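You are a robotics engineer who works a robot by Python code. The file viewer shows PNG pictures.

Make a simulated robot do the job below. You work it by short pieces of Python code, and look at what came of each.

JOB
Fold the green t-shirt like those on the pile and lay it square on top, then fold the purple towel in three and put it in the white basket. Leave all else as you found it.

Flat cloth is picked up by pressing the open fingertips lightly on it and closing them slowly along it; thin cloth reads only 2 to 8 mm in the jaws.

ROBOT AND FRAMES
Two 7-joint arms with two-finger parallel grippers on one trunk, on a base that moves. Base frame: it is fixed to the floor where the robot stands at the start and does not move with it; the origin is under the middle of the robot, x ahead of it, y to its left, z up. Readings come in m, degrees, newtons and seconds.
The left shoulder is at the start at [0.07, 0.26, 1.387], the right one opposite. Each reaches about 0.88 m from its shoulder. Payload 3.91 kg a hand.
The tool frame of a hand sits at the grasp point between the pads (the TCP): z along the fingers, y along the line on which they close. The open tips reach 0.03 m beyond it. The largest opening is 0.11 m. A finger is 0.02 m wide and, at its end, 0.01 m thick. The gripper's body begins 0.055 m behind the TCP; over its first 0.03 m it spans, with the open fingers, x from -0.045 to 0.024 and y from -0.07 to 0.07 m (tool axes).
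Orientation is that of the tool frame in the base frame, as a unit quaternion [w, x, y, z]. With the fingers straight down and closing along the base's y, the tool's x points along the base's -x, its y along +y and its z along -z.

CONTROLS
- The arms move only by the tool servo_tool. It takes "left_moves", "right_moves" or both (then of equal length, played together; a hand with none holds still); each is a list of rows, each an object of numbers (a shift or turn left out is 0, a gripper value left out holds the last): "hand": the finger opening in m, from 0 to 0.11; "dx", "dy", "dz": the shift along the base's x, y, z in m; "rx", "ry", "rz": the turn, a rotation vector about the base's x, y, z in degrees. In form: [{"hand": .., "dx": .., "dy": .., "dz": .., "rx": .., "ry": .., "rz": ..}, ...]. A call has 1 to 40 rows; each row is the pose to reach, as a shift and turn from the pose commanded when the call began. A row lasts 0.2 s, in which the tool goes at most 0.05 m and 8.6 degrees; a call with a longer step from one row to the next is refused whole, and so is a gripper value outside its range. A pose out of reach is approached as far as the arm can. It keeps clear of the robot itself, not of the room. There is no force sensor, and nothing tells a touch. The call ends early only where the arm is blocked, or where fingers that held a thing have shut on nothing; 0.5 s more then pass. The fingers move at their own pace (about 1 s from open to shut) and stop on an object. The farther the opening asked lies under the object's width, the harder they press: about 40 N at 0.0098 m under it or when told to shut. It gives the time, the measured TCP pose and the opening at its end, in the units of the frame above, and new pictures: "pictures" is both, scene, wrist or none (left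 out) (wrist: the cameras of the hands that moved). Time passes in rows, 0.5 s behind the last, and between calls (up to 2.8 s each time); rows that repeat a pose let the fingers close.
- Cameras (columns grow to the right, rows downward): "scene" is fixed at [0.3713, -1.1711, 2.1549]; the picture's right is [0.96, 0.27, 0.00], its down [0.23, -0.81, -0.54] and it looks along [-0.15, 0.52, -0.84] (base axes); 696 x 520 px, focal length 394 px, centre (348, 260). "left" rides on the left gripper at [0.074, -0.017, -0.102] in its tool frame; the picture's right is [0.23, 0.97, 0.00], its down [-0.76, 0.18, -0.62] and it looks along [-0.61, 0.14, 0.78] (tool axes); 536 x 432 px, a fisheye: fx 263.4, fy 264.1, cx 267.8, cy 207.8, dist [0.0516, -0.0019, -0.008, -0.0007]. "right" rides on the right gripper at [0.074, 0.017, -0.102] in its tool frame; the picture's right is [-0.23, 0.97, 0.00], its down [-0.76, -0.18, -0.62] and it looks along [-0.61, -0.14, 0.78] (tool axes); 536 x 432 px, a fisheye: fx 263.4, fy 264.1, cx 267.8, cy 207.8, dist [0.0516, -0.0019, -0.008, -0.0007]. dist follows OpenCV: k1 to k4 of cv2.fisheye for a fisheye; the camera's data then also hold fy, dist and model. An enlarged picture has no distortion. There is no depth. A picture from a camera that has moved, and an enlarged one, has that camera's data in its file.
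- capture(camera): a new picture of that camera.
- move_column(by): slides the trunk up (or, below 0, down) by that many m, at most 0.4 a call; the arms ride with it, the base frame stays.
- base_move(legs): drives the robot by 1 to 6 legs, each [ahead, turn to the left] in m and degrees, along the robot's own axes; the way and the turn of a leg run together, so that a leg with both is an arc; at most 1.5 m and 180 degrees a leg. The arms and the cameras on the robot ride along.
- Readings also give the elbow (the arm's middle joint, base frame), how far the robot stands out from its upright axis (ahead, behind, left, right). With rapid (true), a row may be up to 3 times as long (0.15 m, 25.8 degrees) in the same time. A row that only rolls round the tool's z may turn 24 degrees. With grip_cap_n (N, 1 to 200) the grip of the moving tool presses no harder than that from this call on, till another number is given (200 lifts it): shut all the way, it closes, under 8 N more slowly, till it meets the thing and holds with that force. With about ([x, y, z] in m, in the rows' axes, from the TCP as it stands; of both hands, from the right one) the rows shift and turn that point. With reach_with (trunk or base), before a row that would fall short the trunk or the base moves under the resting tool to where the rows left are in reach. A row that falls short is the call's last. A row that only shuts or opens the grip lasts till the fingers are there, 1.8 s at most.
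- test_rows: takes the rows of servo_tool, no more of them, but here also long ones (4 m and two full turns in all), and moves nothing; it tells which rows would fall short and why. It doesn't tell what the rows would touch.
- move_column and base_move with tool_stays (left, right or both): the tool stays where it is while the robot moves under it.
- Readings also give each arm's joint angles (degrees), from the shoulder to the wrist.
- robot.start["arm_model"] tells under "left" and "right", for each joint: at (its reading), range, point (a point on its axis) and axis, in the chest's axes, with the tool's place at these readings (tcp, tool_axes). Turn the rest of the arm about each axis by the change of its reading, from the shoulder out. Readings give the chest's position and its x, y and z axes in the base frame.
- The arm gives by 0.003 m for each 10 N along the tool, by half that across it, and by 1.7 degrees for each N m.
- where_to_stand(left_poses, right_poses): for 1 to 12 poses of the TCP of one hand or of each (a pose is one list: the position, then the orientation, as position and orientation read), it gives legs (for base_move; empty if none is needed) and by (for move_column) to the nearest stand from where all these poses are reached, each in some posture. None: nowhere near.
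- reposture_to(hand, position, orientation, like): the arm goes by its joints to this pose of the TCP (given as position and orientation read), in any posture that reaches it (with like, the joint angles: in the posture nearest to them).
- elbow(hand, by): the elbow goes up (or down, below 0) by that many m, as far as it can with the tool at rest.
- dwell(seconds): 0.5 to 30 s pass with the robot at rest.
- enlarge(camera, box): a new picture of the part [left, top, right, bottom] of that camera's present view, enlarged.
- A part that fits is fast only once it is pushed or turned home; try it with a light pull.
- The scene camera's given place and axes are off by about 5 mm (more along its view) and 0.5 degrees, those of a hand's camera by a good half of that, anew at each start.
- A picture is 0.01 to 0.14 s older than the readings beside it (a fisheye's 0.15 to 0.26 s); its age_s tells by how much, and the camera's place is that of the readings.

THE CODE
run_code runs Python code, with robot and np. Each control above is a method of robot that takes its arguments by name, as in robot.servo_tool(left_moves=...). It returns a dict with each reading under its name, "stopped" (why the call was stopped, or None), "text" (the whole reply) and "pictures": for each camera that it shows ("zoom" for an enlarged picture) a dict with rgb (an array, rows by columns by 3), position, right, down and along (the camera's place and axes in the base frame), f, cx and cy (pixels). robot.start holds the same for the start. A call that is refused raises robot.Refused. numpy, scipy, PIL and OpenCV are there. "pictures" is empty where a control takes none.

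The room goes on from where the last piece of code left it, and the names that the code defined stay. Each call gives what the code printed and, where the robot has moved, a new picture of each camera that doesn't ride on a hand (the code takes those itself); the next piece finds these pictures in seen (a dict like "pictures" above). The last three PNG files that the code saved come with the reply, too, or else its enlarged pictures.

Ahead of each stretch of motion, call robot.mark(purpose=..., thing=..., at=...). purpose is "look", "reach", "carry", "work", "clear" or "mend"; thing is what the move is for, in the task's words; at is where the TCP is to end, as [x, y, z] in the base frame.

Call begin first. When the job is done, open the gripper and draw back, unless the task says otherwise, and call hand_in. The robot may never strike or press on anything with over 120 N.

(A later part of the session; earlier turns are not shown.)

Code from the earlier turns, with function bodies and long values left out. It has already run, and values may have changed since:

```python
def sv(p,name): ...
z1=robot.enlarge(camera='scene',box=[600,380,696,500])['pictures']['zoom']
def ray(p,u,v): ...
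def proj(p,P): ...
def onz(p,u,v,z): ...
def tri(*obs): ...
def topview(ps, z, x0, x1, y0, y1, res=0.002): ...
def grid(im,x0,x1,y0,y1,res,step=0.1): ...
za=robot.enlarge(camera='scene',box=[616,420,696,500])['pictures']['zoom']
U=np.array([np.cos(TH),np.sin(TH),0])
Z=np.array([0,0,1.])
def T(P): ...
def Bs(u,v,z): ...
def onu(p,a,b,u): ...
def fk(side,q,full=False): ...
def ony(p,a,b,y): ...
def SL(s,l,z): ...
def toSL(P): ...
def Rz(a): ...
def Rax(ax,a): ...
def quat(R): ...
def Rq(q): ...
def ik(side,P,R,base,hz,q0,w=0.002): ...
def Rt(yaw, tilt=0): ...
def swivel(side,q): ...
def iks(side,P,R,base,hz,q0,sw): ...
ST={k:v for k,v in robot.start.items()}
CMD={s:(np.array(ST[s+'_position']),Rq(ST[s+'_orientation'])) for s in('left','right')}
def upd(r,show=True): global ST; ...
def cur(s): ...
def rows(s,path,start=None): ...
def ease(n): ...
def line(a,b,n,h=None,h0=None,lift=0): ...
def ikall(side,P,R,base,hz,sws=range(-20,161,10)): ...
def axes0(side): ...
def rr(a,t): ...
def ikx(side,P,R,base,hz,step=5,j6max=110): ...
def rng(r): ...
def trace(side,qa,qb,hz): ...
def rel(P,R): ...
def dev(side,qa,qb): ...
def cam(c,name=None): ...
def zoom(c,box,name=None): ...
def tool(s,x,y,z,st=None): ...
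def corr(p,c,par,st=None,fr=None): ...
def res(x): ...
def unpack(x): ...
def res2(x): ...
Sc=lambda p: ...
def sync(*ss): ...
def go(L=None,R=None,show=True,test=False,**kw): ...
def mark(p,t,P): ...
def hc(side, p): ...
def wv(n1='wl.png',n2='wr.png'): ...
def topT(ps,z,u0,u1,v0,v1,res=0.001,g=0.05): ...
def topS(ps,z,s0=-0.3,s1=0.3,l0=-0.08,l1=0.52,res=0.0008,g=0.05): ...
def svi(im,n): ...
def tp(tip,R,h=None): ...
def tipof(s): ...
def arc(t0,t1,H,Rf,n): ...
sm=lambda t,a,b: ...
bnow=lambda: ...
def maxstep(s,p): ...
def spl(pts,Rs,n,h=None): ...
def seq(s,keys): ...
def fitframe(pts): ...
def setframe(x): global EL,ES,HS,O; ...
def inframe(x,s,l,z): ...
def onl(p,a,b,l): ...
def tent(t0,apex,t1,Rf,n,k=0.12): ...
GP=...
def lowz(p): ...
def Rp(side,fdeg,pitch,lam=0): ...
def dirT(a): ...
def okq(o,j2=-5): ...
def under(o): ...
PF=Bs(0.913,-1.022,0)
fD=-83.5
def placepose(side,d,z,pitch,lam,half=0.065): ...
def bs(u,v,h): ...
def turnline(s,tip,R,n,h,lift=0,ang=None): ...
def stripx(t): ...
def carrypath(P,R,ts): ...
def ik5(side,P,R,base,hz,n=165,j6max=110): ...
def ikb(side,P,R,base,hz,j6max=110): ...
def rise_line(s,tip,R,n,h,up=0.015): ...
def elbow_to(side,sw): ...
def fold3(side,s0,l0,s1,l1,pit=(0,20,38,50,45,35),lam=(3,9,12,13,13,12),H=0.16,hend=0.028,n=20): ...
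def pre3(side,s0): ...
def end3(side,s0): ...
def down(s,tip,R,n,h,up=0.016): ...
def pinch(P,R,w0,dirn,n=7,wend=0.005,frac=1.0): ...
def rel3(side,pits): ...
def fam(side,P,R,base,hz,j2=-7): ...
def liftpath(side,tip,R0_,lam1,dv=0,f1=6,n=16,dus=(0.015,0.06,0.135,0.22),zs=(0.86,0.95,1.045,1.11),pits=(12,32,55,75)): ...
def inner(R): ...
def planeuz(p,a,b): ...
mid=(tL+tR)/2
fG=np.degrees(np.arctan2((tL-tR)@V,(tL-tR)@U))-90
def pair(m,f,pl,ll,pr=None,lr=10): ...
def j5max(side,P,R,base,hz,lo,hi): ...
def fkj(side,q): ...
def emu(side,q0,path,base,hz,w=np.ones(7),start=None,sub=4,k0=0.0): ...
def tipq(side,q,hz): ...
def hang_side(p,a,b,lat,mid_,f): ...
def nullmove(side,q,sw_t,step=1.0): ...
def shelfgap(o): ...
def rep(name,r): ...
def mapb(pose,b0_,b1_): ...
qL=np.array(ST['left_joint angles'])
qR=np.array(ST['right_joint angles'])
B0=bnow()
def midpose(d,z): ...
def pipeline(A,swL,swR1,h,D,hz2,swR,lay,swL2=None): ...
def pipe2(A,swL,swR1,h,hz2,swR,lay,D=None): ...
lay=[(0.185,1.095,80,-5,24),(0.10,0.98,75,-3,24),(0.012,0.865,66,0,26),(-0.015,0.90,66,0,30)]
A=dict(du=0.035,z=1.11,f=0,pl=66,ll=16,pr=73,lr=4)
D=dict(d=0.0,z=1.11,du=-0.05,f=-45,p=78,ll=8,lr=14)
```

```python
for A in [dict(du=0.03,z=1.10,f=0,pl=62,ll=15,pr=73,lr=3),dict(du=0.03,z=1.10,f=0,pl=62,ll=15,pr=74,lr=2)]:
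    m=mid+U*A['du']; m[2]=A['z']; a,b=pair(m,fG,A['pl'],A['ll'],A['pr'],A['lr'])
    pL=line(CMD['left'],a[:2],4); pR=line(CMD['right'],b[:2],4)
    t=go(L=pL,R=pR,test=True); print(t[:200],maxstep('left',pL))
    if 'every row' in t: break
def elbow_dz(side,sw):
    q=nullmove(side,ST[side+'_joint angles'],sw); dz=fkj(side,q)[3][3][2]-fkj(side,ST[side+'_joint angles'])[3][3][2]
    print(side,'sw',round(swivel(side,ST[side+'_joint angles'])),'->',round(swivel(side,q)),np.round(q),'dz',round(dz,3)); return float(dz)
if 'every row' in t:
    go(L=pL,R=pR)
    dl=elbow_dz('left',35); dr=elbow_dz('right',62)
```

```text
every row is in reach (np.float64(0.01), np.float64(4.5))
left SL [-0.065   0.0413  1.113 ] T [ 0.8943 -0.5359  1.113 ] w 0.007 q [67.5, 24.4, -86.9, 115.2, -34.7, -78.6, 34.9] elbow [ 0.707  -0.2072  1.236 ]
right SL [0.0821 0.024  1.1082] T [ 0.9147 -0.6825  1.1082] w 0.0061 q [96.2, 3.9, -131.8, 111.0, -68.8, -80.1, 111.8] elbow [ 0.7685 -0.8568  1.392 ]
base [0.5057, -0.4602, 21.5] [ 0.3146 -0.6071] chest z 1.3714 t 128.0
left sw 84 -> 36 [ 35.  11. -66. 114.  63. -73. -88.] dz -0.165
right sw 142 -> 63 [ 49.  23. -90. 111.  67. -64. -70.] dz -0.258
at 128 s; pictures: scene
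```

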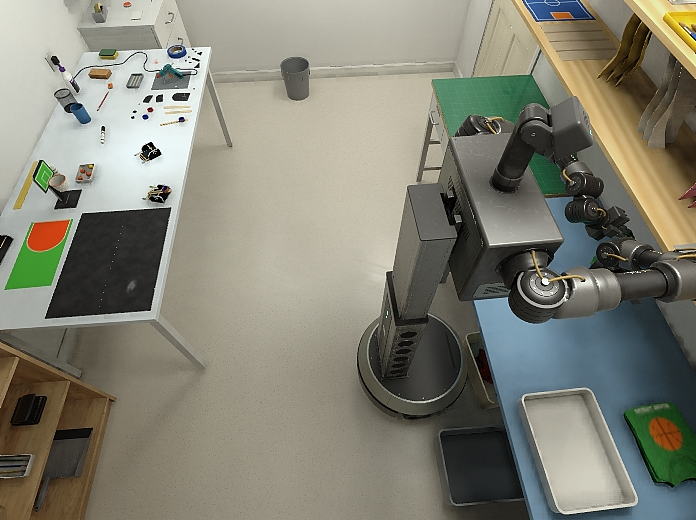

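```python
upd(robot.elbow(hand='right',by=dr),False); upd(robot.elbow(hand='left',by=dl))
print(swivel('left',ST['left_joint angles']),swivel('right',ST['right_joint angles']))
m3=cam('left');m4=cam('right'); svi(np.hstack([m3['rgb'],m4['rgb']]),'m.png')
def sim(segs,base,hz,q=None,show=True):
    q=q or {s:np.array(ST[s+'_joint angles']) for s in('left','right')}; q=dict(q)
    for s,p in segs.items():
        r=emu(s,q[s],p,base,hz); q[s]=r[-1]['q']
        if show: print(rep(s,r))
    return q
B0=bnow(); hT=-42; B1=(B0[0],B0[1],20.3+hT)
a2,b2=pair(midpose(0.01,1.12)-U*0.05,-48,79,8,79,14); a1=mapb(a2,B1,B0); b1=mapb(b2,B1,B0)
pL=line(CMD['left'],a1,6); pR=line(CMD['right'],b1,6); print(T(a1[0]),T(b1[0]),'body top',max((a1[0]+GP@a1[1].T)[:,2].max(),(b1[0]+GP@b1[1].T)[:,2].max()))
q=sim(dict(left=pL,right=pR),B0,1.37); print(go(L=pL,R=pR,test=True),maxstep('left',pL),maxstep('right',pR))
for z in np.linspace(1.37,1.21,7)[1:]: q=sim(dict(left=[a2],right=[b2]),B1,z,q,show=z<1.22)
pa,pb=a2,b2
for d,z,p,ll,lr in lay:
    a3,b3=pair(midpose(d,z),fD+3.4,p,ll,p,lr); q=sim(dict(left=line(pa[:2],a3[:2],8),right=line(pb[:2],b3[:2],8)),B1,1.21,q); pa,pb=a3,b3
```

```text
left SL [-0.0651  0.041   1.1135] T [ 0.8946 -0.5357  1.1135] w 0.007 q [34.6, 11.3, -64.0, 113.8, 60.6, -72.9, -87.4] elbow [ 0.6028 -0.2901  1.069 ]
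right SL [0.0818 0.0238 1.1084] T [ 0.9149 -0.6823  1.1084] w 0.0061 q [91.5, 13.2, -146.6, 112.2, 53.2, -81.6, -0.3] elbow [ 0.7637 -0.9244  1.355 ]
base [0.5058, -0.4602, 21.5] [ 0.3147 -0.6071] chest z 1.3714 t 133.8
34.752459503489895 124.22764603612603
[ 0.9859 -0.4617  1.1257] [ 0.9732 -0.612   1.1256] body top 1.2065281401486443
left err 0.000 j2min 11 j3 55 j5 45 j6 69 j4min 102 shelf 0.038 Ez 1.05 | end sw 35 q [29, 19, -37, 103, 4, -41, -58]
right err 0.000 j2min 10 j3 141 j5 50 j6 81 j4min 94 shelf 0.015 Ez 1.29 | end sw 104 q [81, 10, -125, 95, 41, -79, -5]
every row is in reach (np.float64(0.025), np.float64(3.9)) (np.float64(0.019), np.float64(1.6))
left err 0.000 j2min 16 j3 24 j5 30 j6 61 j4min 112 shelf 0.038 Ez 0.97 | end sw 34 q [44, 17, -25, 112, -31, -62, -34]
right err 0.000 j2min 16 j3 86 j5 23 j6 84 j4min 106 shelf 0.165 Ez 1.12 | end sw 76 q [76, 17, -87, 106, 24, -85, -25]
left err 0.000 j2min 0 j3 32 j5 29 j6 58 j4min 27 shelf 0.036 Ez 0.97 | end sw 54 q [75, 0, -33, 27, -28, -3, -59]
right err 0.000 j2min 6 j3 87 j5 25 j6 84 j4min 69 shelf 0.092 Ez 1.12 | end sw 74 q [76, 7, -86, 69, 24, -78, -20]
left err 0.000 j2min 1 j3 32 j5 32 j6 10 j4min 31 shelf 0.063 Ez 1.02 | end sw 42 q [56, 11, -31, 54, -32, -11, -56]
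right err 0.000 j2min 1 j3 99 j5 32 j6 85 j4min 69 shelf 0.099 Ez 1.08 | end sw 79 q [71, 2, -99, 71, 33, -85, -12]
left err 0.000 j2min 12 j3 31 j5 37 j6 11 j4min 55 shelf 0.159 Ez 0.98 | end sw 47 q [46, 20, -32, 61, -38, -10, -55]
right err 0.000 j2min -4 j3 103 j5 35 j6 85 j4min 66 shelf 0.188 Ez 1.02 | end sw 74 q [60, -5, -103, 67, 36, -84, -5]
left err 0.000 j2min 20 j3 31 j5 42 j6 14 j4min 62 shelf 0.191 Ez 0.97 | end sw 47 q [44, 24, -29, 72, -42, -14, -49]
right err 0.000 j2min -4 j3 106 j5 38 j6 88 j4min 67 shelf 0.244 Ez 1.02 | end sw 78 q [65, -4, -106, 76, 38, -89, -6]
at 134 s; pictures: scene, m.png
```

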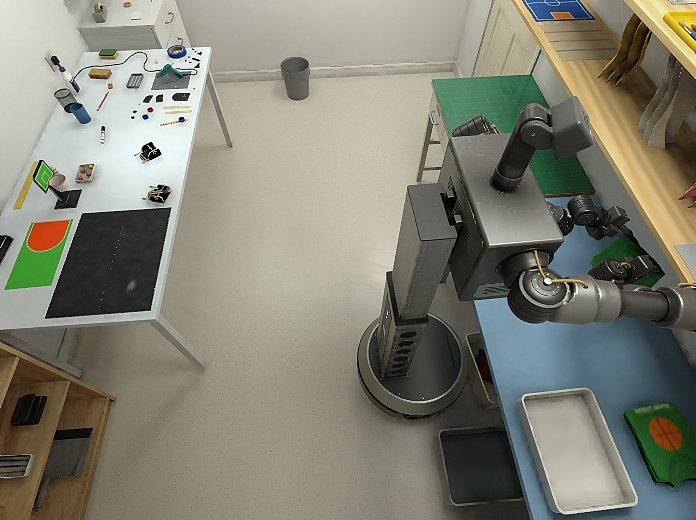

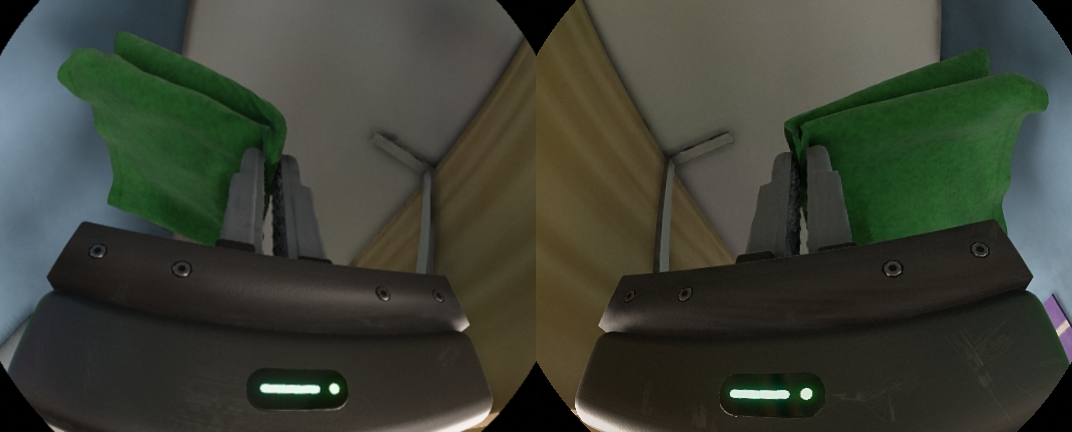

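```python
def basemove(legs,**kw):
    b0_=bnow(); old={s:cur(s) for s in CMD}
    r=upd(robot.base_move(legs=legs,**kw)); sync(); return r
rel={s:(Rz(-B0[2])@(CMD[s][0]-np.array([B0[0],B0[1],0])),Rz(-B0[2])@CMD[s][1]) for s in CMD}
mark('carry','green t-shirt',placepose('right',0.01,0.865,65,24)[0])
basemove([[0,-21]])
Bm=bnow(); a1=mapb(a2,B1,Bm); b1=mapb(b2,B1,Bm)
pL=line(CMD['left'],a1,6); pR=line(CMD['right'],b1,6); q=sim(dict(left=pL,right=pR),Bm,1.37)
t=go(L=pL,R=pR,test=True); print(t)
if 'every row' in t:
    go(L=pL,R=pR)
    basemove([[0,float(B1[2]-ST['robot x, y, heading'][2])]])
    m3=cam('left');m4=cam('right'); svi(np.hstack([m3['rgb'],m4['rgb']]),'m.png'); f3=zoom('scene',[560,330,696,500],'f3.png')
```

```text
left SL [0.1473 0.0593 1.1133] T [ 0.8808 -0.7485  1.1133] w 0.0067 q [34.7, 11.3, -64.2, 113.7, 60.6, -72.8, -87.3] elbow [ 0.6962 -0.4153  1.069 ]
right SL [0.29   0.0964 1.1082] T [ 0.8467 -0.892   1.1082] w 0.0061 q [91.2, 13.3, -145.9, 112.1, 52.8, -82.2, -0.6] elbow [ 0.6181 -1.0645  1.353 ]
base [0.5026, -0.4581, 0.5] [ 0.3125 -0.604 ] chest z 1.3714 t 136.2
left err 0.000 j2min 11 j3 55 j5 45 j6 69 j4min 102 shelf 0.026 Ez 1.05 | end sw 34 q [29, 19, -37, 103, 4, -41, -58]
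right err 0.000 j2min 10 j3 142 j5 51 j6 82 j4min 94 shelf 0.074 Ez 1.29 | end sw 103 q [81, 10, -124, 95, 42, -79, -6]
every row is in reach
left SL [ 0.1127 -0.0527  1.126 ] T [ 0.992  -0.7116  1.126 ] w 0.0067 q [28.6, 19.6, -37.3, 102.9, 4.6, -41.7, -58.5] elbow [ 0.6895 -0.3468  1.065 ]
right SL [0.2465 0.0157 1.1254] T [ 0.9265 -0.8468  1.1254] w 0.0061 q [80.1, 10.2, -123.8, 94.5, 41.2, -78.6, -5.7] elbow [ 0.6231 -1.0366  1.289 ]
base [0.5026, -0.4581, 0.5] [ 0.3125 -0.604 ] chest z 1.3714 t 138.2
left SL [0.3583 0.0424 1.1256] T [ 0.9021 -0.9591  1.1256] w 0.0067 q [28.6, 19.7, -37.3, 102.8, 4.6, -41.5, -58.5] elbow [ 0.7593 -0.5069  1.065 ]
right SL [0.4564 0.1573 1.1251] T [ 0.7893 -1.0596  1.1251] w 0.0049 q [80.3, 10.0, -124.4, 94.5, 41.6, -78.7, -5.6] elbow [ 0.4384 -1.1207  1.291 ]
base [0.5038, -0.4543, -21.9] [ 0.3149 -0.6009] chest z 1.3714 t 140.5
at 141 s; pictures: scene, m.png, f3.png
```

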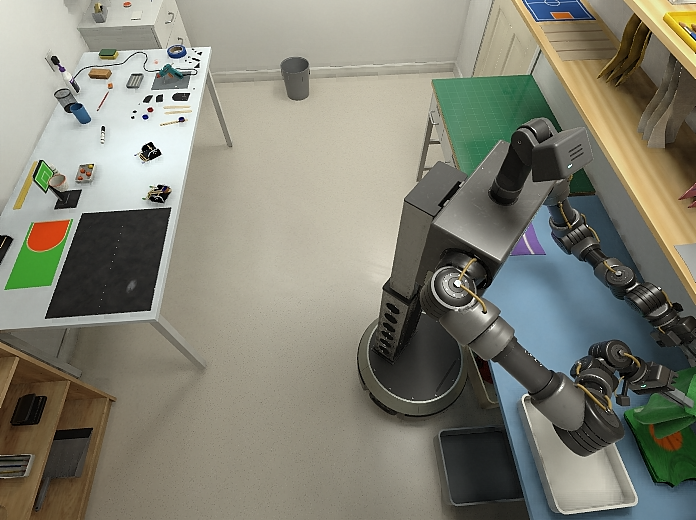

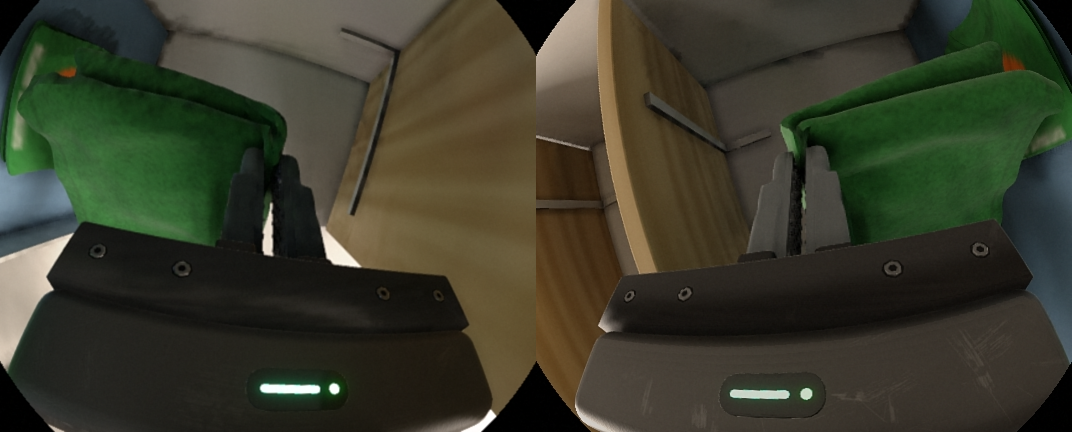

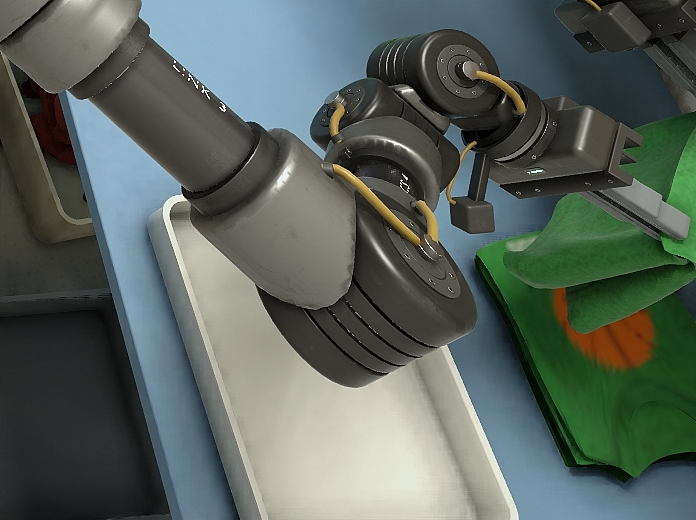

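```python
m3c=hc('left',m3); m4c=hc('right',m4)
for n,a,b in[('bracket tip',(352,213),(647-536,99)),('bracket corner',(397,53),(728-536,149)),('bracket low',(342,30),(768-536,134))]:
    P,e=tri((m3c,*a),(m4c,*b)); print(n,T(P),round(e[0],4))
s1=zoom('left',[0,10,130,190],'s1.png'); s2=zoom('right',[390,0,536,170],'s2.png'); s3=zoom('scene',[616,350,696,500],'s3.png'); STa=ST
```

```text
bracket tip [ 0.9004 -1.22    1.2511] 0.001
bracket corner [ 1.1728 -1.2168  1.2457] 0.0022
bracket low [ 1.1751 -1.2179  1.1543] 0.0027
at 141 s; pictures: s1.png, s2.png, s3.png
```

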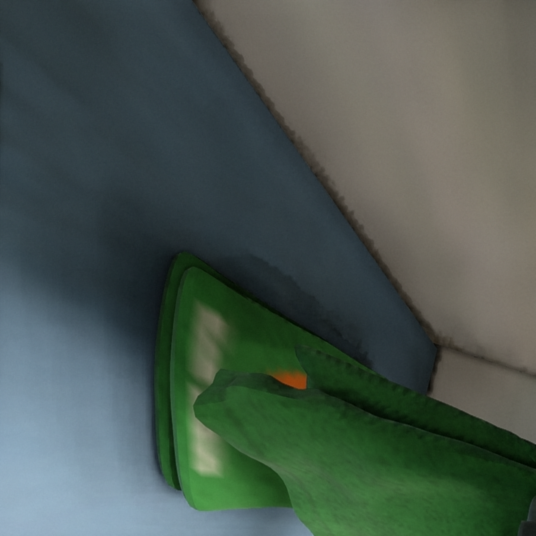

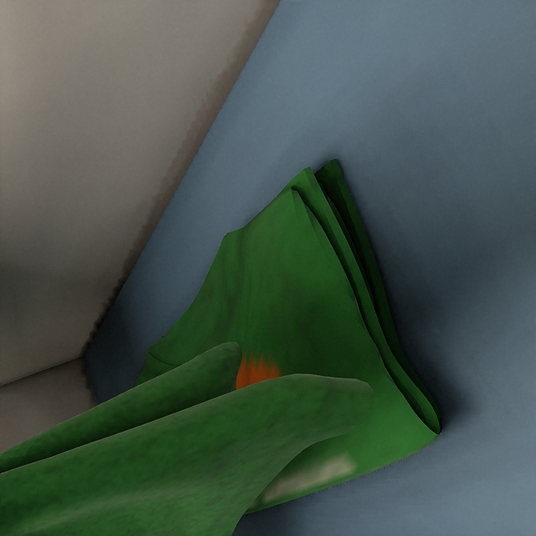

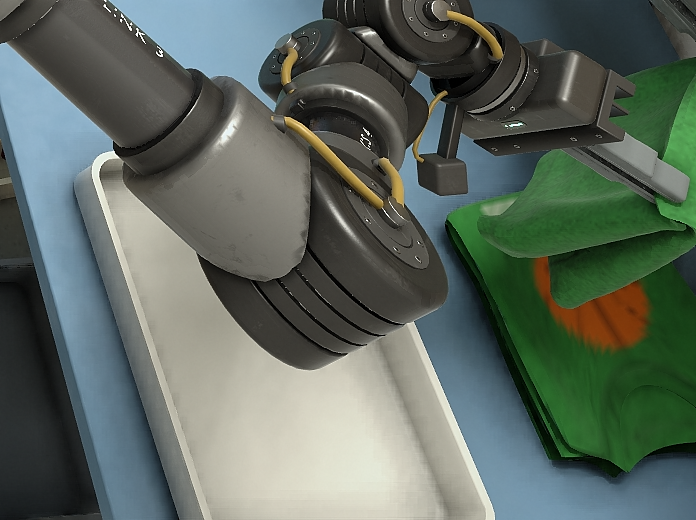

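```python
s1c=hc('left',s1); s2c=hc('right',s2); z1c=Sc(z1); zac=Sc(za); s3c=Sc(s3)
for n,ob in [('text near LR',[(s1c,209,474),(s2c,353,462)]),('text near LRS',[(s1c,209,474),(s2c,353,462),(z1c,433,138)]),
 ('text far',[(s1c,210,308),(z1c,581,112)]),('near corner LR',[(s1c,195,508),(s2c,440,432)]),('near corner',[(s1c,195,508),(s2c,440,432),(z1c,385,146)]),
 ('far corner',[(s1c,189,268),(z1c,601,98)]),('shoulder',[(s2c,291,187),(zac,465,391)]),('hem corner',[(s2c,306,168),(zac,443,401)]),('low corner',[(s2c,335,159),(zac,422,407)]),('neck',[(s2c,226,235),(zac,570,431)]),
 ('pk shoulder R',[(s2c,238,344),(s3c,560,304)]),('pk hem R',[(s2c,371,385),(s3c,479,226)])]:
    P,e=tri(*ob); print(n,T(P),np.round(e,4))
print('tips',T(tipof('left')),T(tipof('right')),np.linalg.norm(tipof('left')-tipof('right')))
print('far neck?',T(onz(s2c,150,348,0.835)),'far edge',[T(onz(z1c,*q,0.842)) for q in[(606,108),(695,226)]],[T(onz(s1c,*q,0.842)) for q in[(215,278),(300,332),(360,366)]])
print('near edge',[T(onz(s2c,*q,0.842)) for q in[(436,428),(385,365),(350,295),(297,192)]])
print('fold edge',[T(onz(s1c,*q,0.838)) for q in[(180,290),(171,380),(181,480)]])
print('ball',[T(onz(z1c,*q,0.851)) for q in[(528,168),(565,232),(603,303)]])
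```

```text
text near LR [ 0.864  -1.0416  0.8345] [0.0004 0.0004]
text near LRS [ 0.8639 -1.0411  0.835 ] [0.0007 0.0006 0.0007]
text far [ 0.9842 -1.031   0.8317] [0.0001 0.0001]
near corner LR [ 0.8326 -1.0434  0.8256] [0.0002 0.0002]
near corner [ 0.8325 -1.0427  0.8262] [0.0002 0.0009 0.001 ]
far corner [ 1.0026 -1.0214  0.8305] [0.0022 0.0022]
shoulder [ 0.8498 -1.23    0.8331] [0.0005 0.0005]
hem corner [ 0.8434 -1.2332  0.8278] [0.0019 0.0019]
low corner [ 0.8468 -1.2347  0.805 ] [0.0009 0.0009]
neck [ 0.8894 -1.2487  0.8321] [0.0005 0.0005]
pk shoulder R [ 0.8193 -1.1279  0.9373] [0.0005 0.0005]
pk hem R [ 0.7527 -1.0701  0.9808] [0.0006 0.0006]
tips [ 0.917  -0.9845  1.1199] [ 0.8128 -1.0773  1.1195] 0.13954686439039962
far neck? [ 0.983  -1.2352  0.835 ] far edge [array([ 0.9957, -1.0313,  0.842 ]), array([ 1.0165, -1.1139,  0.842 ])] [array([ 1.0019, -1.0245,  0.842 ]), array([ 1.0069, -1.0819,  0.842 ]), array([ 1.017 , -1.1493,  0.842 ])]
near edge [array([ 0.8242, -1.047 ,  0.842 ]), array([ 0.8333, -1.0928,  0.842 ]), array([ 0.8369, -1.1418,  0.842 ]), array([ 0.8431, -1.219 ,  0.842 ])]
fold edge [array([ 0.9825, -1.0123,  0.838 ]), array([ 0.9254, -1.0136,  0.838 ]), array([ 0.8571, -1.0248,  0.838 ])]
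ball [array([ 0.911, -1.068,  0.851]), array([ 0.9157, -1.1112,  0.851 ]), array([ 0.9187, -1.157 ,  0.851 ])]
at 141 s; pictures: none, as the robot has not moved
```

```python
PF=Bs(0.917,-1.021,0); fD=-83.3; half=0.068
upd(robot.move_column(by=-0.16,tool_stays='both')); print(ST['text'][:160]); sync()
print(swivel('left',ST['left_joint angles']),swivel('right',ST['right_joint angles']))
lay=[(0.185,1.075,80,-3,22),(0.10,0.97,75,-2,22),(0.012,0.856,66,0,24),(-0.015,0.89,66,0,28)]
q=None; pa,pb=CMD['left'],CMD['right']; allL=[];allR=[]
for d,z,p,ll,lr in lay:
    a3,b3=pair(midpose(d,z),fD+3.0,p,ll,p,lr); l_=line(pa[:2],a3[:2],9); r_=line(pb[:2],b3[:2],9); q=sim(dict(left=l_,right=r_),bnow(),ST['chest position'][2],q); pa,pb=a3,b3; allL+=l_;allR+=r_
print(go(L=allL,R=allR,test=True))
```

```text
left SL [0.3587 0.0425 1.1261] T [ 0.902  -0.9595  1.1261] w 0.0067 q [43.6, 17.3, -25.0, 112.2, -29.5, -61.8, -34.5] elbow [ 0.8093 -0.5649  0.968 ]
right SL [0.4561 0.1573 1.1256] T [ 0.7893 -1.0593  1.1256] w 0.0049 q [76.0, 16.4, -87.2, 106.3, 22.9, -84.4, -23.7] elbow [ 0.4076 -1.1434  1.125 ]
base [0.5038, -0.4543, -21.9] [ 0.3149 -0.6009] chest z 1.2133 t 143.8
time_s: 143.8
left_position: [1.1789, -0.587, 1.1261]
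left_orientation: [0.578, 0.692, 0.34, 0.266]
left_grip_width: 0.0067
left_joint angles: [43.6, 17.3, -25.
34.182901476535825 76.98384645035537
left err 0.000 j2min -2 j3 43 j5 28 j6 58 j4min 11 shelf 0.026 Ez 0.97 | end sw 126 q [80, -3, -44, 11, -27, 12, -54]
right err 0.000 j2min 3 j3 90 j5 24 j6 84 j4min 63 shelf 0.101 Ez 1.12 | end sw 76 q [75, 4, -89, 64, 24, -78, -16]
left err 0.000 j2min -1 j3 28 j5 35 j6 10 j4min 17 shelf 0.042 Ez 1.02 | end sw 37 q [55, 9, -24, 50, -36, -10, -63]
right err 0.000 j2min -1 j3 99 j5 30 j6 84 j4min 64 shelf 0.107 Ez 1.08 | end sw 78 q [69, -1, -99, 65, 31, -85, -10]
left err 0.000 j2min 9 j3 24 j5 40 j6 11 j4min 50 shelf 0.165 Ez 0.97 | end sw 42 q [44, 17, -25, 58, -41, -11, -62]
right err 0.000 j2min -7 j3 101 j5 33 j6 85 j4min 60 shelf 0.191 Ez 1.02 | end sw 71 q [59, -8, -102, 61, 33, -83, -4]
left err 0.000 j2min 17 j3 24 j5 45 j6 15 j4min 58 shelf 0.204 Ez 0.96 | end sw 41 q [42, 21, -22, 69, -45, -16, -56]
right err 0.000 j2min -7 j3 105 j5 35 j6 88 j4min 61 shelf 0.247 Ez 1.02 | end sw 76 q [63, -6, -105, 71, 36, -88, -4]
every row is in reach
at 144 s; pictures: scene
```

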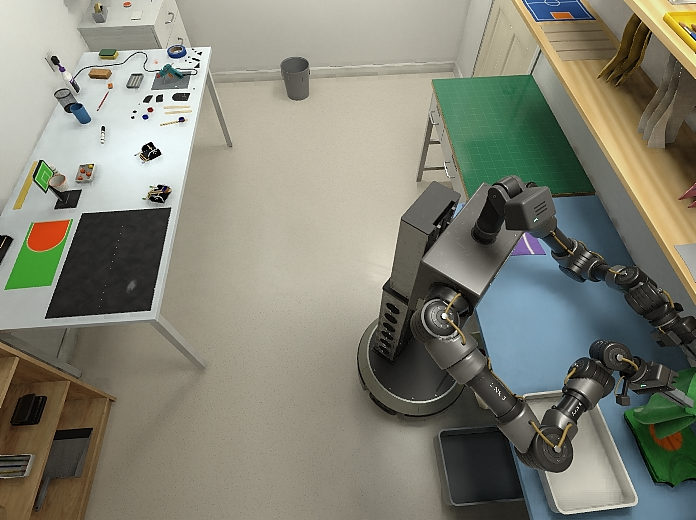

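```python
a3,b3=pair(midpose(0.18,1.078),fD+3.0,87,-6,83,20)
pL=line(CMD['left'],a3[:2],10); pR=line(CMD['right'],b3[:2],10)
q=sim(dict(left=pL,right=pR),bnow(),ST['chest position'][2]); t=go(L=pL,R=pR,test=True); print(t,maxstep('left',pL),maxstep('right',pR))
print([round(float(np.linalg.norm((a[0]+0.03*a[1][:,2])-(b[0]+0.03*b[1][:,2]))),4) for a,b in zip(pL,pR)])
if 'every row' in t:
    go(L=pL,R=pR)
    m3=cam('left');m4=cam('right'); svi(np.hstack([m3['rgb'],m4['rgb']]),'m.png'); f3=zoom('scene',[596,380,696,520],'f3.png')
    s2=zoom('right',[380,0,536,200],'s2.png')
```

```text
left err 0.000 j2min 1 j3 34 j5 26 j6 58 j4min 31 shelf 0.038 Ez 0.97 | end sw 46 q [69, 1, -34, 31, -21, 3, -58]
right err 0.000 j2min 2 j3 94 j5 26 j6 84 j4min 62 shelf 0.105 Ez 1.13 | end sw 80 q [77, 2, -94, 62, 25, -81, -14]
every row is in reach (np.float64(0.029), np.float64(2.6)) (np.float64(0.019), np.float64(3.4))
[0.1377, 0.136, 0.1343, 0.1329, 0.1321, 0.132, 0.1326, 0.1337, 0.1349, 0.136]
left SL [ 0.56   -0.0497  1.0796] T [ 0.9985 -1.1589  1.0796] w 0.0067 q [69.2, 1.2, -35.2, 31.2, -20.7, 3.8, -57.4] elbow [ 0.803  -0.7086  1.103 ]
right SL [0.5831 0.0925 1.0814] T [ 0.8567 -1.1849  1.0814] w 0.0049 q [77.4, 2.8, -93.7, 62.9, 24.1, -80.9, -13.4] elbow [ 0.4742 -1.0817  1.128 ]
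base [0.5037, -0.4543, -21.9] [ 0.3148 -0.6008] chest z 1.2132 t 147.1
at 148 s; pictures: scene, m.png, f3.png, s2.png
```

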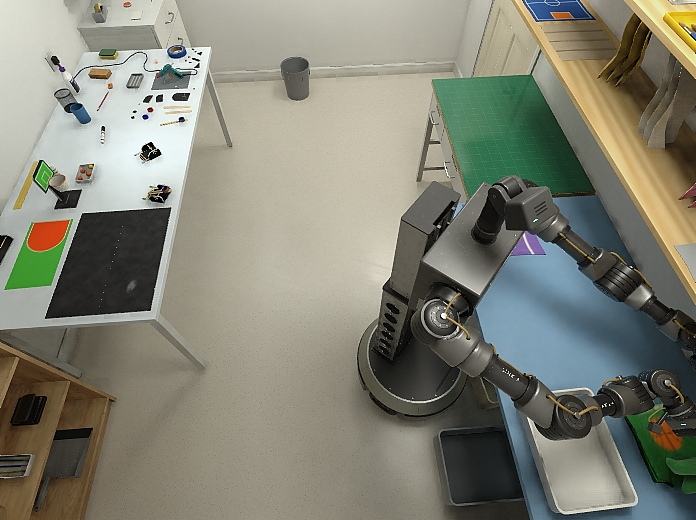

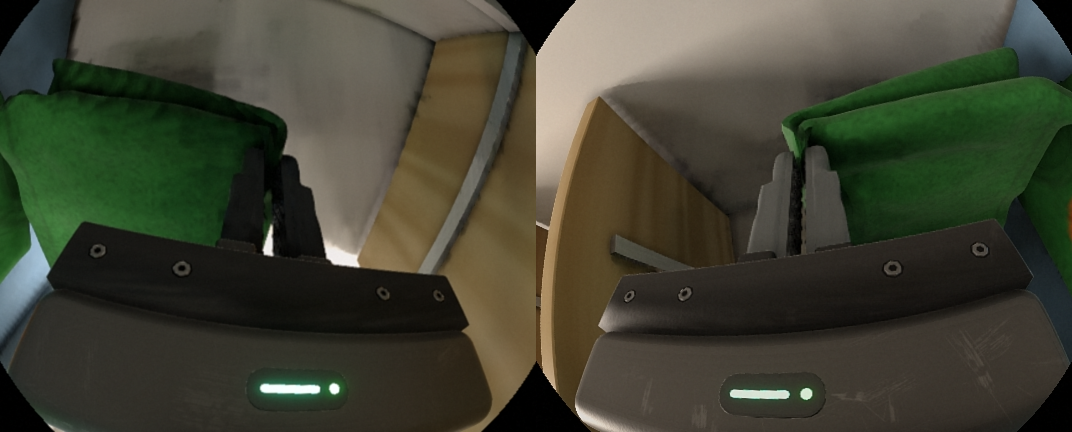

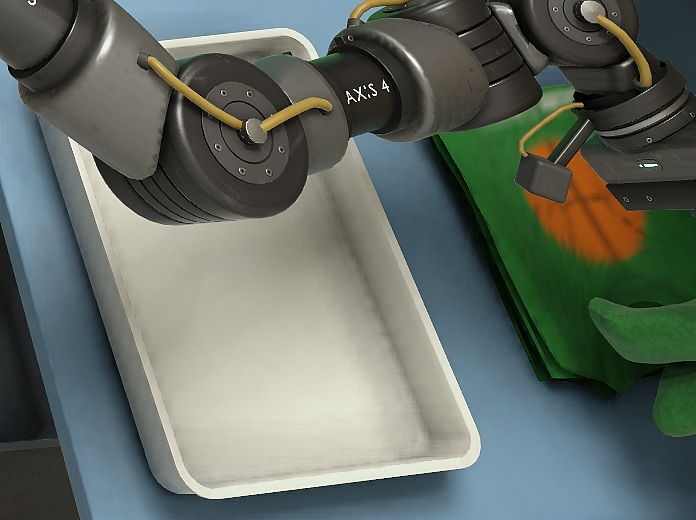

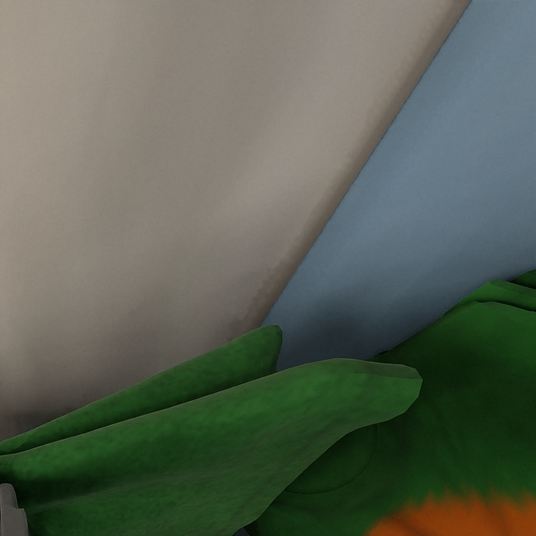

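```python
def toP(P): d=np.array(P)-PF; return np.array([d@dirT(fD),d@dirT(fD+90),P[2]])
s2c=hc('right',s2); f3c=Sc(f3); m3c=hc('left',m3); m4c=hc('right',m4)
for n,a,b in[('hem corner',(420,382),(591,308)),('shoulder',(278,327),(662,434))]:
    P,e=tri((s2c,*a),(f3c,*b)); print(n,toP(P),round(e[0],4))
m_=(tipof('left')+tipof('right'))/2; print('tips',toP(tipof('left')),toP(tipof('right')))
for n,q,lat in[('L shoulder',(57,61),0.065),('L hem',(20,95),0.09),('L hem b',(3,110),0.07),('hem mid',(22,195),0.0)]: print(n,hang_side(m3c,*q,lat,m_,fD+3))
print('R hem mid',hang_side(m4c,1020-536,190,0.0,m_,fD+3))
s1=zoom('left',[0,30,150,260],'s1.png')
```

```text
hem corner [ 0.1595 -0.0915  0.8983] 0.0014
shoulder [ 0.2461 -0.078   0.8776] 0.0022
tips [0.1764 0.0679 1.078 ] [ 0.1836 -0.0679  1.078 ]
L shoulder [ 0.287   0.065  -0.4125]
L hem [ 0.0017  0.09   -0.1821]
L hem b [ 0.0193  0.07   -0.232 ]
hem mid [ 0.0005  0.     -0.2074]
R hem mid [-0.0227  0.     -0.1709]
at 149 s; pictures: s1.png
```

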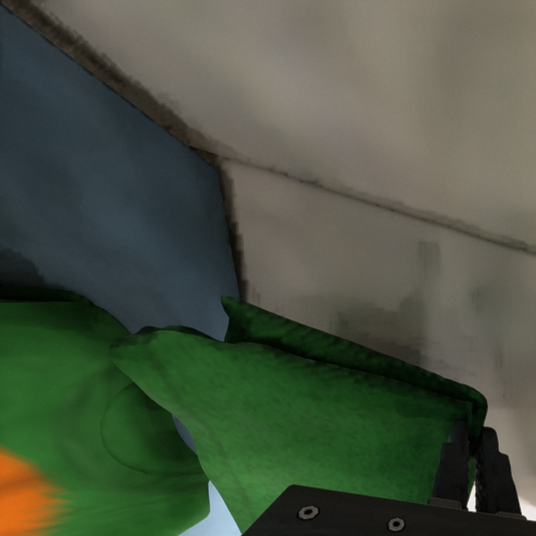

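```python
def laypath(keys,n):
    ms=np.array([k[0] for k in keys]); d=np.r_[0,np.cumsum(np.linalg.norm(np.diff(ms,axis=0),axis=1))]; d/=d[-1]
    from scipy.interpolate import PchipInterpolator
    cs=PchipInterpolator(d,np.c_[ms,[k[1:] for k in keys]]); L_=[];R_=[]
    for t in ease(n):
        x=cs(min(t,1)); a,b=pair(x[:3],*x[3:]); L_.append(a);R_.append(b)
    return L_,R_
k0=(midpose(0.18,1.078),fD+3,87,-6,83,20)
for dmax,ll in[(0.2,-13),(0.195,-11),(0.19,-9)]:
    keys=[k0,(midpose(dmax,1.05),fD+3,87,ll,83,20),(midpose(dmax-0.012,1.025),fD+3,85,ll+2,82,20),(midpose(0.15,0.99),fD+3,81,-5,79,21),(midpose(0.10,0.945),fD+3,76,-2,75,22)]
    pL,pR=laypath(keys,10); q=sim(dict(left=pL,right=pR),bnow(),ST['chest position'][2]); t=go(L=pL,R=pR,test=True); print(dmax,t[:200],maxstep('left',pL))
```

```text
left err 0.000 j2min -5 j3 36 j5 28 j6 7 j4min 18 shelf 0.086 Ez 1.02 | end sw 47 q [56, 12, -36, 48, -29, -2, -56]
right err 0.000 j2min -2 j3 100 j5 29 j6 82 j4min 56 shelf 0.112 Ez 1.06 | end sw 79 q [68, -2, -101, 62, 30, -83, -7]
0.2 every row is in reach (np.float64(0.023), np.float64(3.6))
left err 0.000 j2min -3 j3 36 j5 28 j6 7 j4min 20 shelf 0.086 Ez 1.02 | end sw 47 q [56, 12, -36, 48, -29, -2, -56]
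right err 0.000 j2min -2 j3 100 j5 29 j6 82 j4min 56 shelf 0.113 Ez 1.06 | end sw 79 q [68, -2, -101, 62, 30, -83, -7]
0.195 every row is in reach (np.float64(0.022), np.float64(2.7))
left err 0.000 j2min -2 j3 36 j5 28 j6 8 j4min 21 shelf 0.085 Ez 1.02 | end sw 47 q [56, 12, -36, 48, -29, -2, -56]
right err 0.000 j2min -2 j3 100 j5 29 j6 82 j4min 57 shelf 0.114 Ez 1.06 | end sw 79 q [68, -2, -101, 62, 30, -83, -7]
0.19 every row is in reach (np.float64(0.021), np.float64(2.4))
at 149 s; pictures: scene
```

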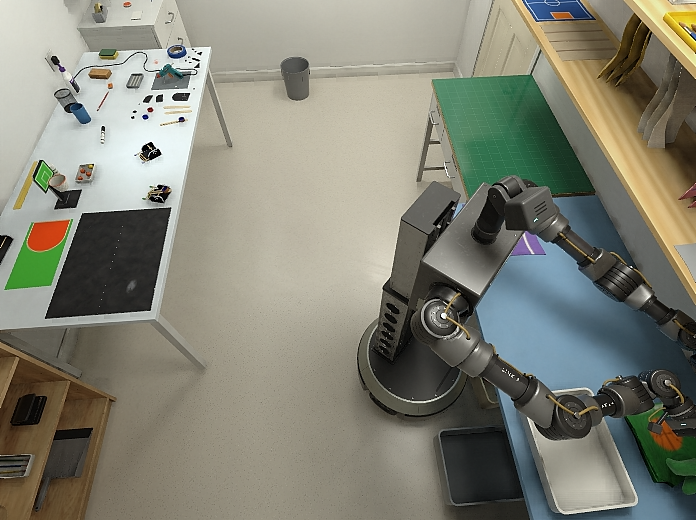

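```python
keys=[k0,(midpose(0.198,1.052),fD+3,87,-12,83,20),(midpose(0.186,1.028),fD+3,85,-10,82,20),(midpose(0.145,0.995),fD+3,81,-5,79,21),(midpose(0.095,0.952),fD+3,76,-2,75,22)]
pL,pR=laypath(keys,10)
mark('carry','green t-shirt',placepose('right',0.012,0.856,66,24)[0]); go(L=pL,R=pR)
m3=cam('left');m4=cam('right'); svi(np.hstack([m3['rgb'],m4['rgb']]),'m.png'); f3=zoom('scene',[596,400,696,520],'f3.png')
s2=zoom('right',[330,0,536,230],'s2.png')
```

```text
left SL [ 0.4759 -0.0437  0.9587] T [ 0.9906 -1.0748  0.9587] w 0.0067 q [55.3, 12.9, -36.6, 50.8, -28.9, -3.2, -55.1] elbow [ 0.8229 -0.6232  1.021 ]
right SL [0.5    0.1004 0.9588] T [ 0.8471 -1.102   0.9588] w 0.0049 q [68.3, -2.2, -100.5, 63.6, 29.8, -84.5, -7.4] elbow [ 0.4799 -1.0433  1.069 ]
base [0.5038, -0.4543, -21.9] [ 0.3149 -0.6009] chest z 1.2132 t 151.2
at 151 s; pictures: scene, m.png, f3.png, s2.png
```

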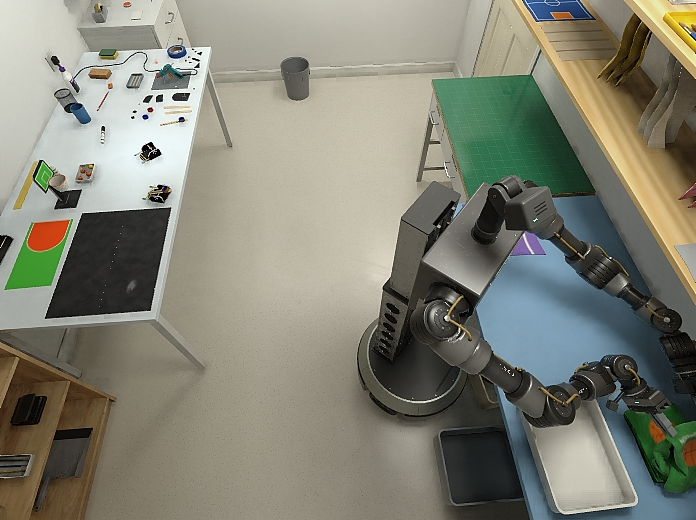

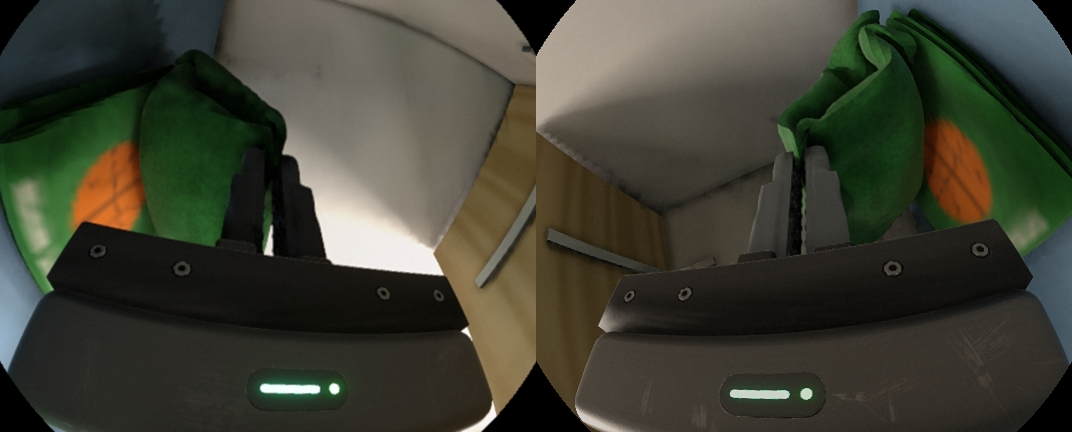

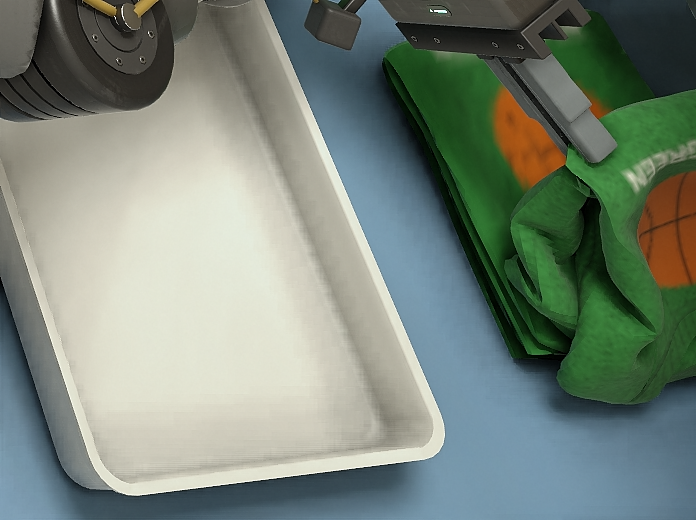

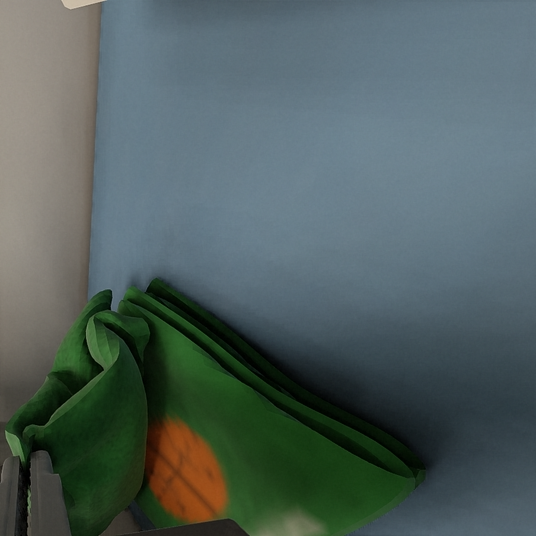

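```python
keys=[keys[-1],(midpose(0.055,0.925),fD+3,72,0,71,23),(midpose(0.022,0.885),fD+3,68,2,68,23)]
pL,pR=laypath(keys,6); q=sim(dict(left=pL,right=pR),bnow(),ST['chest position'][2]); t=go(L=pL,R=pR,test=True); print(t[:200])
if 'every row' in t:
    go(L=pL,R=pR)
    m3=cam('left');m4=cam('right'); svi(np.hstack([m3['rgb'],m4['rgb']]),'m.png'); f3=zoom('scene',[606,395,696,505],'f3.png')
    s2=zoom('right',[250,0,500,230],'s2.png')
```

```text
left err 0.000 j2min 14 j3 36 j5 37 j6 5 j4min 53 shelf 0.164 Ez 1.00 | end sw 52 q [49, 21, -37, 59, -37, -4, -52]
right err 0.000 j2min -6 j3 102 j5 31 j6 87 j4min 63 shelf 0.205 Ez 1.03 | end sw 74 q [62, -7, -102, 63, 32, -87, -4]
every row is in reach
left SL [ 0.4047 -0.0391  0.8958] T [ 0.9846 -1.0038  0.8958] w 0.0067 q [48.9, 20.5, -35.3, 59.0, -37.9, -4.8, -53.1] elbow [ 0.8318 -0.5646  0.992 ]
right SL [0.4279 0.1077 0.8942] T [ 0.8383 -1.03    0.8942] w 0.0046 q [62.3, -6.7, -102.3, 63.8, 31.9, -86.9, -3.6] elbow [ 0.4836 -1.0073  1.032 ]
base [0.5038, -0.4543, -21.9] [ 0.3149 -0.6009] chest z 1.2105 t 153.0
at 153 s; pictures: scene, m.png, f3.png, s2.png
```

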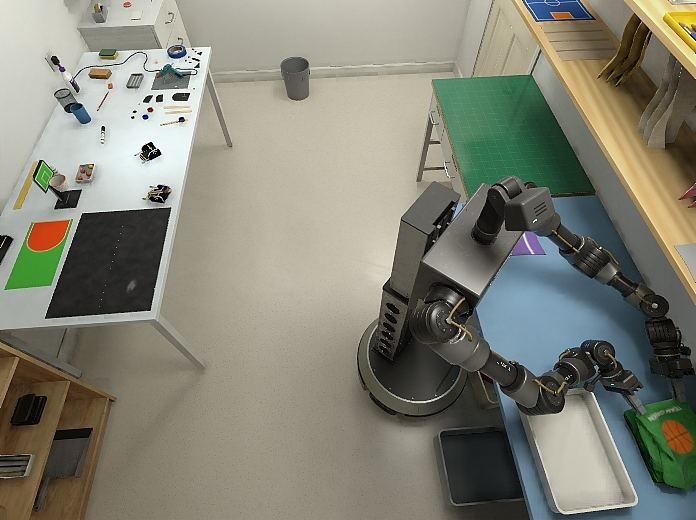

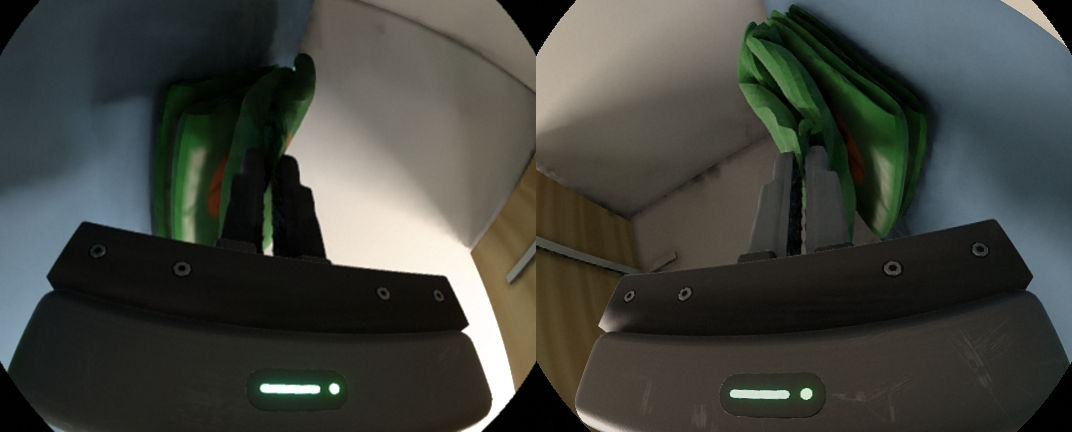

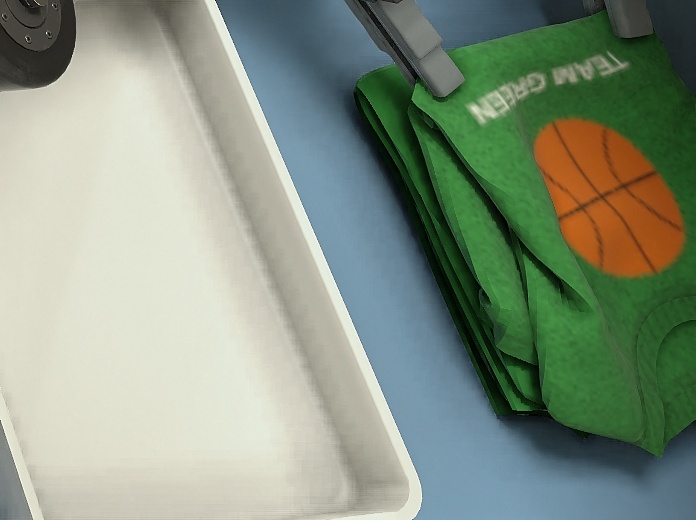

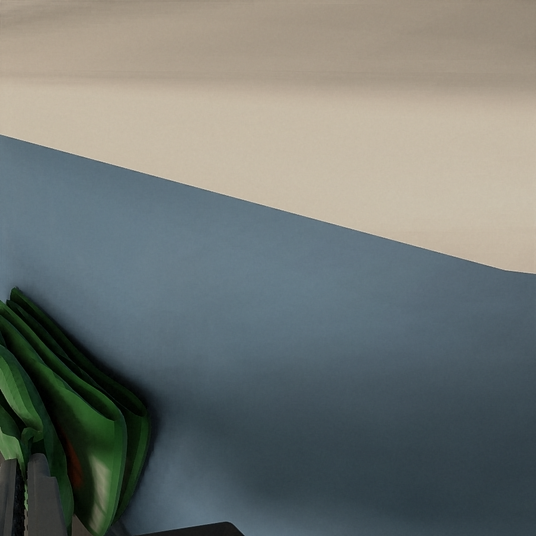

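```python
s2=zoom('right',[180,0,400,200],'s2.png'); s1=zoom('left',[140,30,340,200],'s1.png'); f3c=Sc(f3)
for zz in(0.855,0.87,0.885):
    print(zz,[(n,toP(onz(f3c,*q,zz))[:2].round(3).tolist()) for n,q in[('neck',(660,455)),('shoulder',(556,420)),('ball',(605,193)),('hem',(497,345)),('side',(520,245))]])
print('fold corner',toP(onz(f3c,414,84,0.885)),'pile corner',toP(onz(f3c,356,88,0.826)),'pile sh',toP(onz(f3c,500,414,0.805)))
```

```text
0.855 [('neck', [0.238, -0.046]), ('shoulder', [0.21, -0.096]), ('ball', [0.102, 0.014]), ('hem', [0.166, -0.106]), ('side', [0.118, -0.058])]
0.87 [('neck', [0.237, -0.057]), ('shoulder', [0.208, -0.106]), ('ball', [0.102, 0.002]), ('hem', [0.165, -0.117]), ('side', [0.118, -0.069])]
0.885 [('neck', [0.235, -0.068]), ('shoulder', [0.207, -0.117]), ('ball', [0.102, -0.009]), ('hem', [0.165, -0.127]), ('side', [0.118, -0.08])]
fold corner [ 0.0194 -0.0891  0.885 ] pile corner [ 0.0104 -0.0868  0.826 ] pile sh [ 0.2041 -0.0935  0.805 ]
at 153 s; pictures: s2.png, s1.png
```

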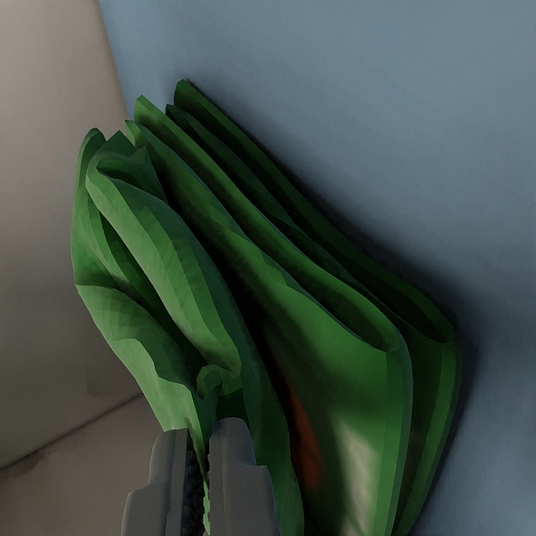

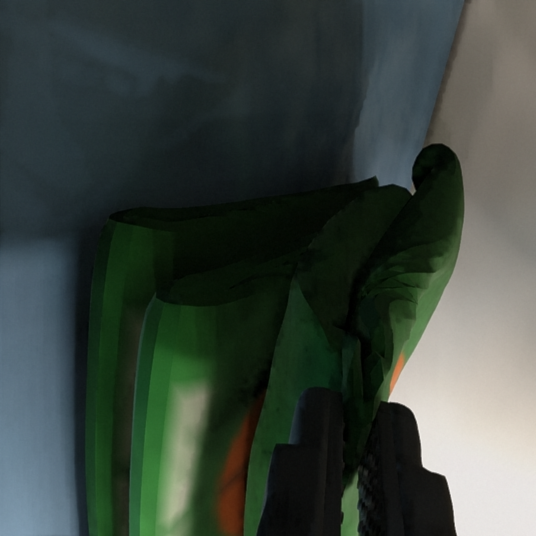

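```python
s2c=hc('right',s2); s1c=hc('left',s1)
for n,ob in[('shoulder',[(s2c,95,129),(f3c,556,420)]),('side bump',[(s2c,77,286),(f3c,525,245)]),('hem',[(s2c,130,135),(f3c,497,345)]),('ball far edge',[(s1c,403,358),(f3c,683,225)])]:
    P,e=tri(*ob); print(n,toP(P),round(e[0],4))
def ond(p,a,b,d):
    o,r=ray(p,a,b); f=dirT(fD); return o+r*(d-(o-PF)@f)/(r@f)
for d in(0.17,0.2,0.22): print(d,'far shoulder',toP(ond(s1c,435,146,d)),toP(ond(s1c,463,200,d)),'far hem',toP(ond(s1c,395,186,d)),'pile low',toP(ond(s1c,376,178,d)))
print('pile far corners',toP(onz(s1c,110,216,0.81)),toP(onz(s1c,157,294,0.828)))
```

```text
shoulder [ 0.2104 -0.0886  0.8455] 0.0004
side bump [ 0.1182 -0.0804  0.8911] 0.0008
hem [ 0.167  -0.0967  0.8415] 0.0004
ball far edge [0.1288 0.0421 0.8682] 0.0018
0.17 far shoulder [0.17   0.1168 0.8484] [0.17   0.1014 0.8665] far hem [0.17   0.0982 0.8356] pile low [0.17   0.0987 0.8263]
0.2 far shoulder [0.2    0.1134 0.8411] [0.2    0.0964 0.8612] far hem [0.2    0.0928 0.827 ] pile low [0.2    0.0934 0.8166]
0.22 far shoulder [0.22   0.1111 0.8363] [0.22   0.093  0.8576] far hem [0.22   0.0892 0.8212] pile low [0.22   0.0899 0.8102]
pile far corners [0.0182 0.0992 0.81  ] [0.0123 0.0874 0.828 ]
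at 153 s; pictures: none, as the robot has not moved
```

```python
CAMB={s:np.array([[0.074+a,(-0.017 if s=='left' else 0.017)+b,-0.102+c] for a in(-0.022,0.022) for b in(-0.022,0.022) for c in(-0.022,0.022)]) for s in('left','right')}
def basketgap(s,path):
    g=9
    for P,R,_ in path:
        for X in np.vstack([P+GP[:4]@R.T,P+CAMB[s]@R.T]):
            u_,v_,z_=T(X); g=min(g,np.linalg.norm([max(0.505-u_,u_-0.755,0),max(-1.285-v_,v_+0.955,0),max(z_-0.865,0)]))
    return round(g,3)
keys=[keys[-1],(midpose(0.011,0.866),fD+2.6,66,3,65,22),(midpose(0.007,0.853),fD+2.2,64,4,62,21)]
pL,pR=laypath(keys,4); q=sim(dict(left=pL,right=pR),bnow(),ST['chest position'][2]); t=go(L=pL,R=pR,test=True); print(t[:300],lowz(pL),lowz(pR),basketgap('right',pR))
```

```text
left err 0.000 j2min 20 j3 37 j5 41 j6 4 j4min 53 shelf 0.182 Ez 0.99 | end sw 56 q [50, 21, -37, 54, -42, -2, -54]
right err 0.000 j2min -9 j3 101 j5 31 j6 86 j4min 59 shelf 0.250 Ez 1.01 | end sw 66 q [58, -9, -96, 60, 30, -86, -4]
every row is in reach 0.827 0.824 0.0
at 153 s; pictures: scene
```

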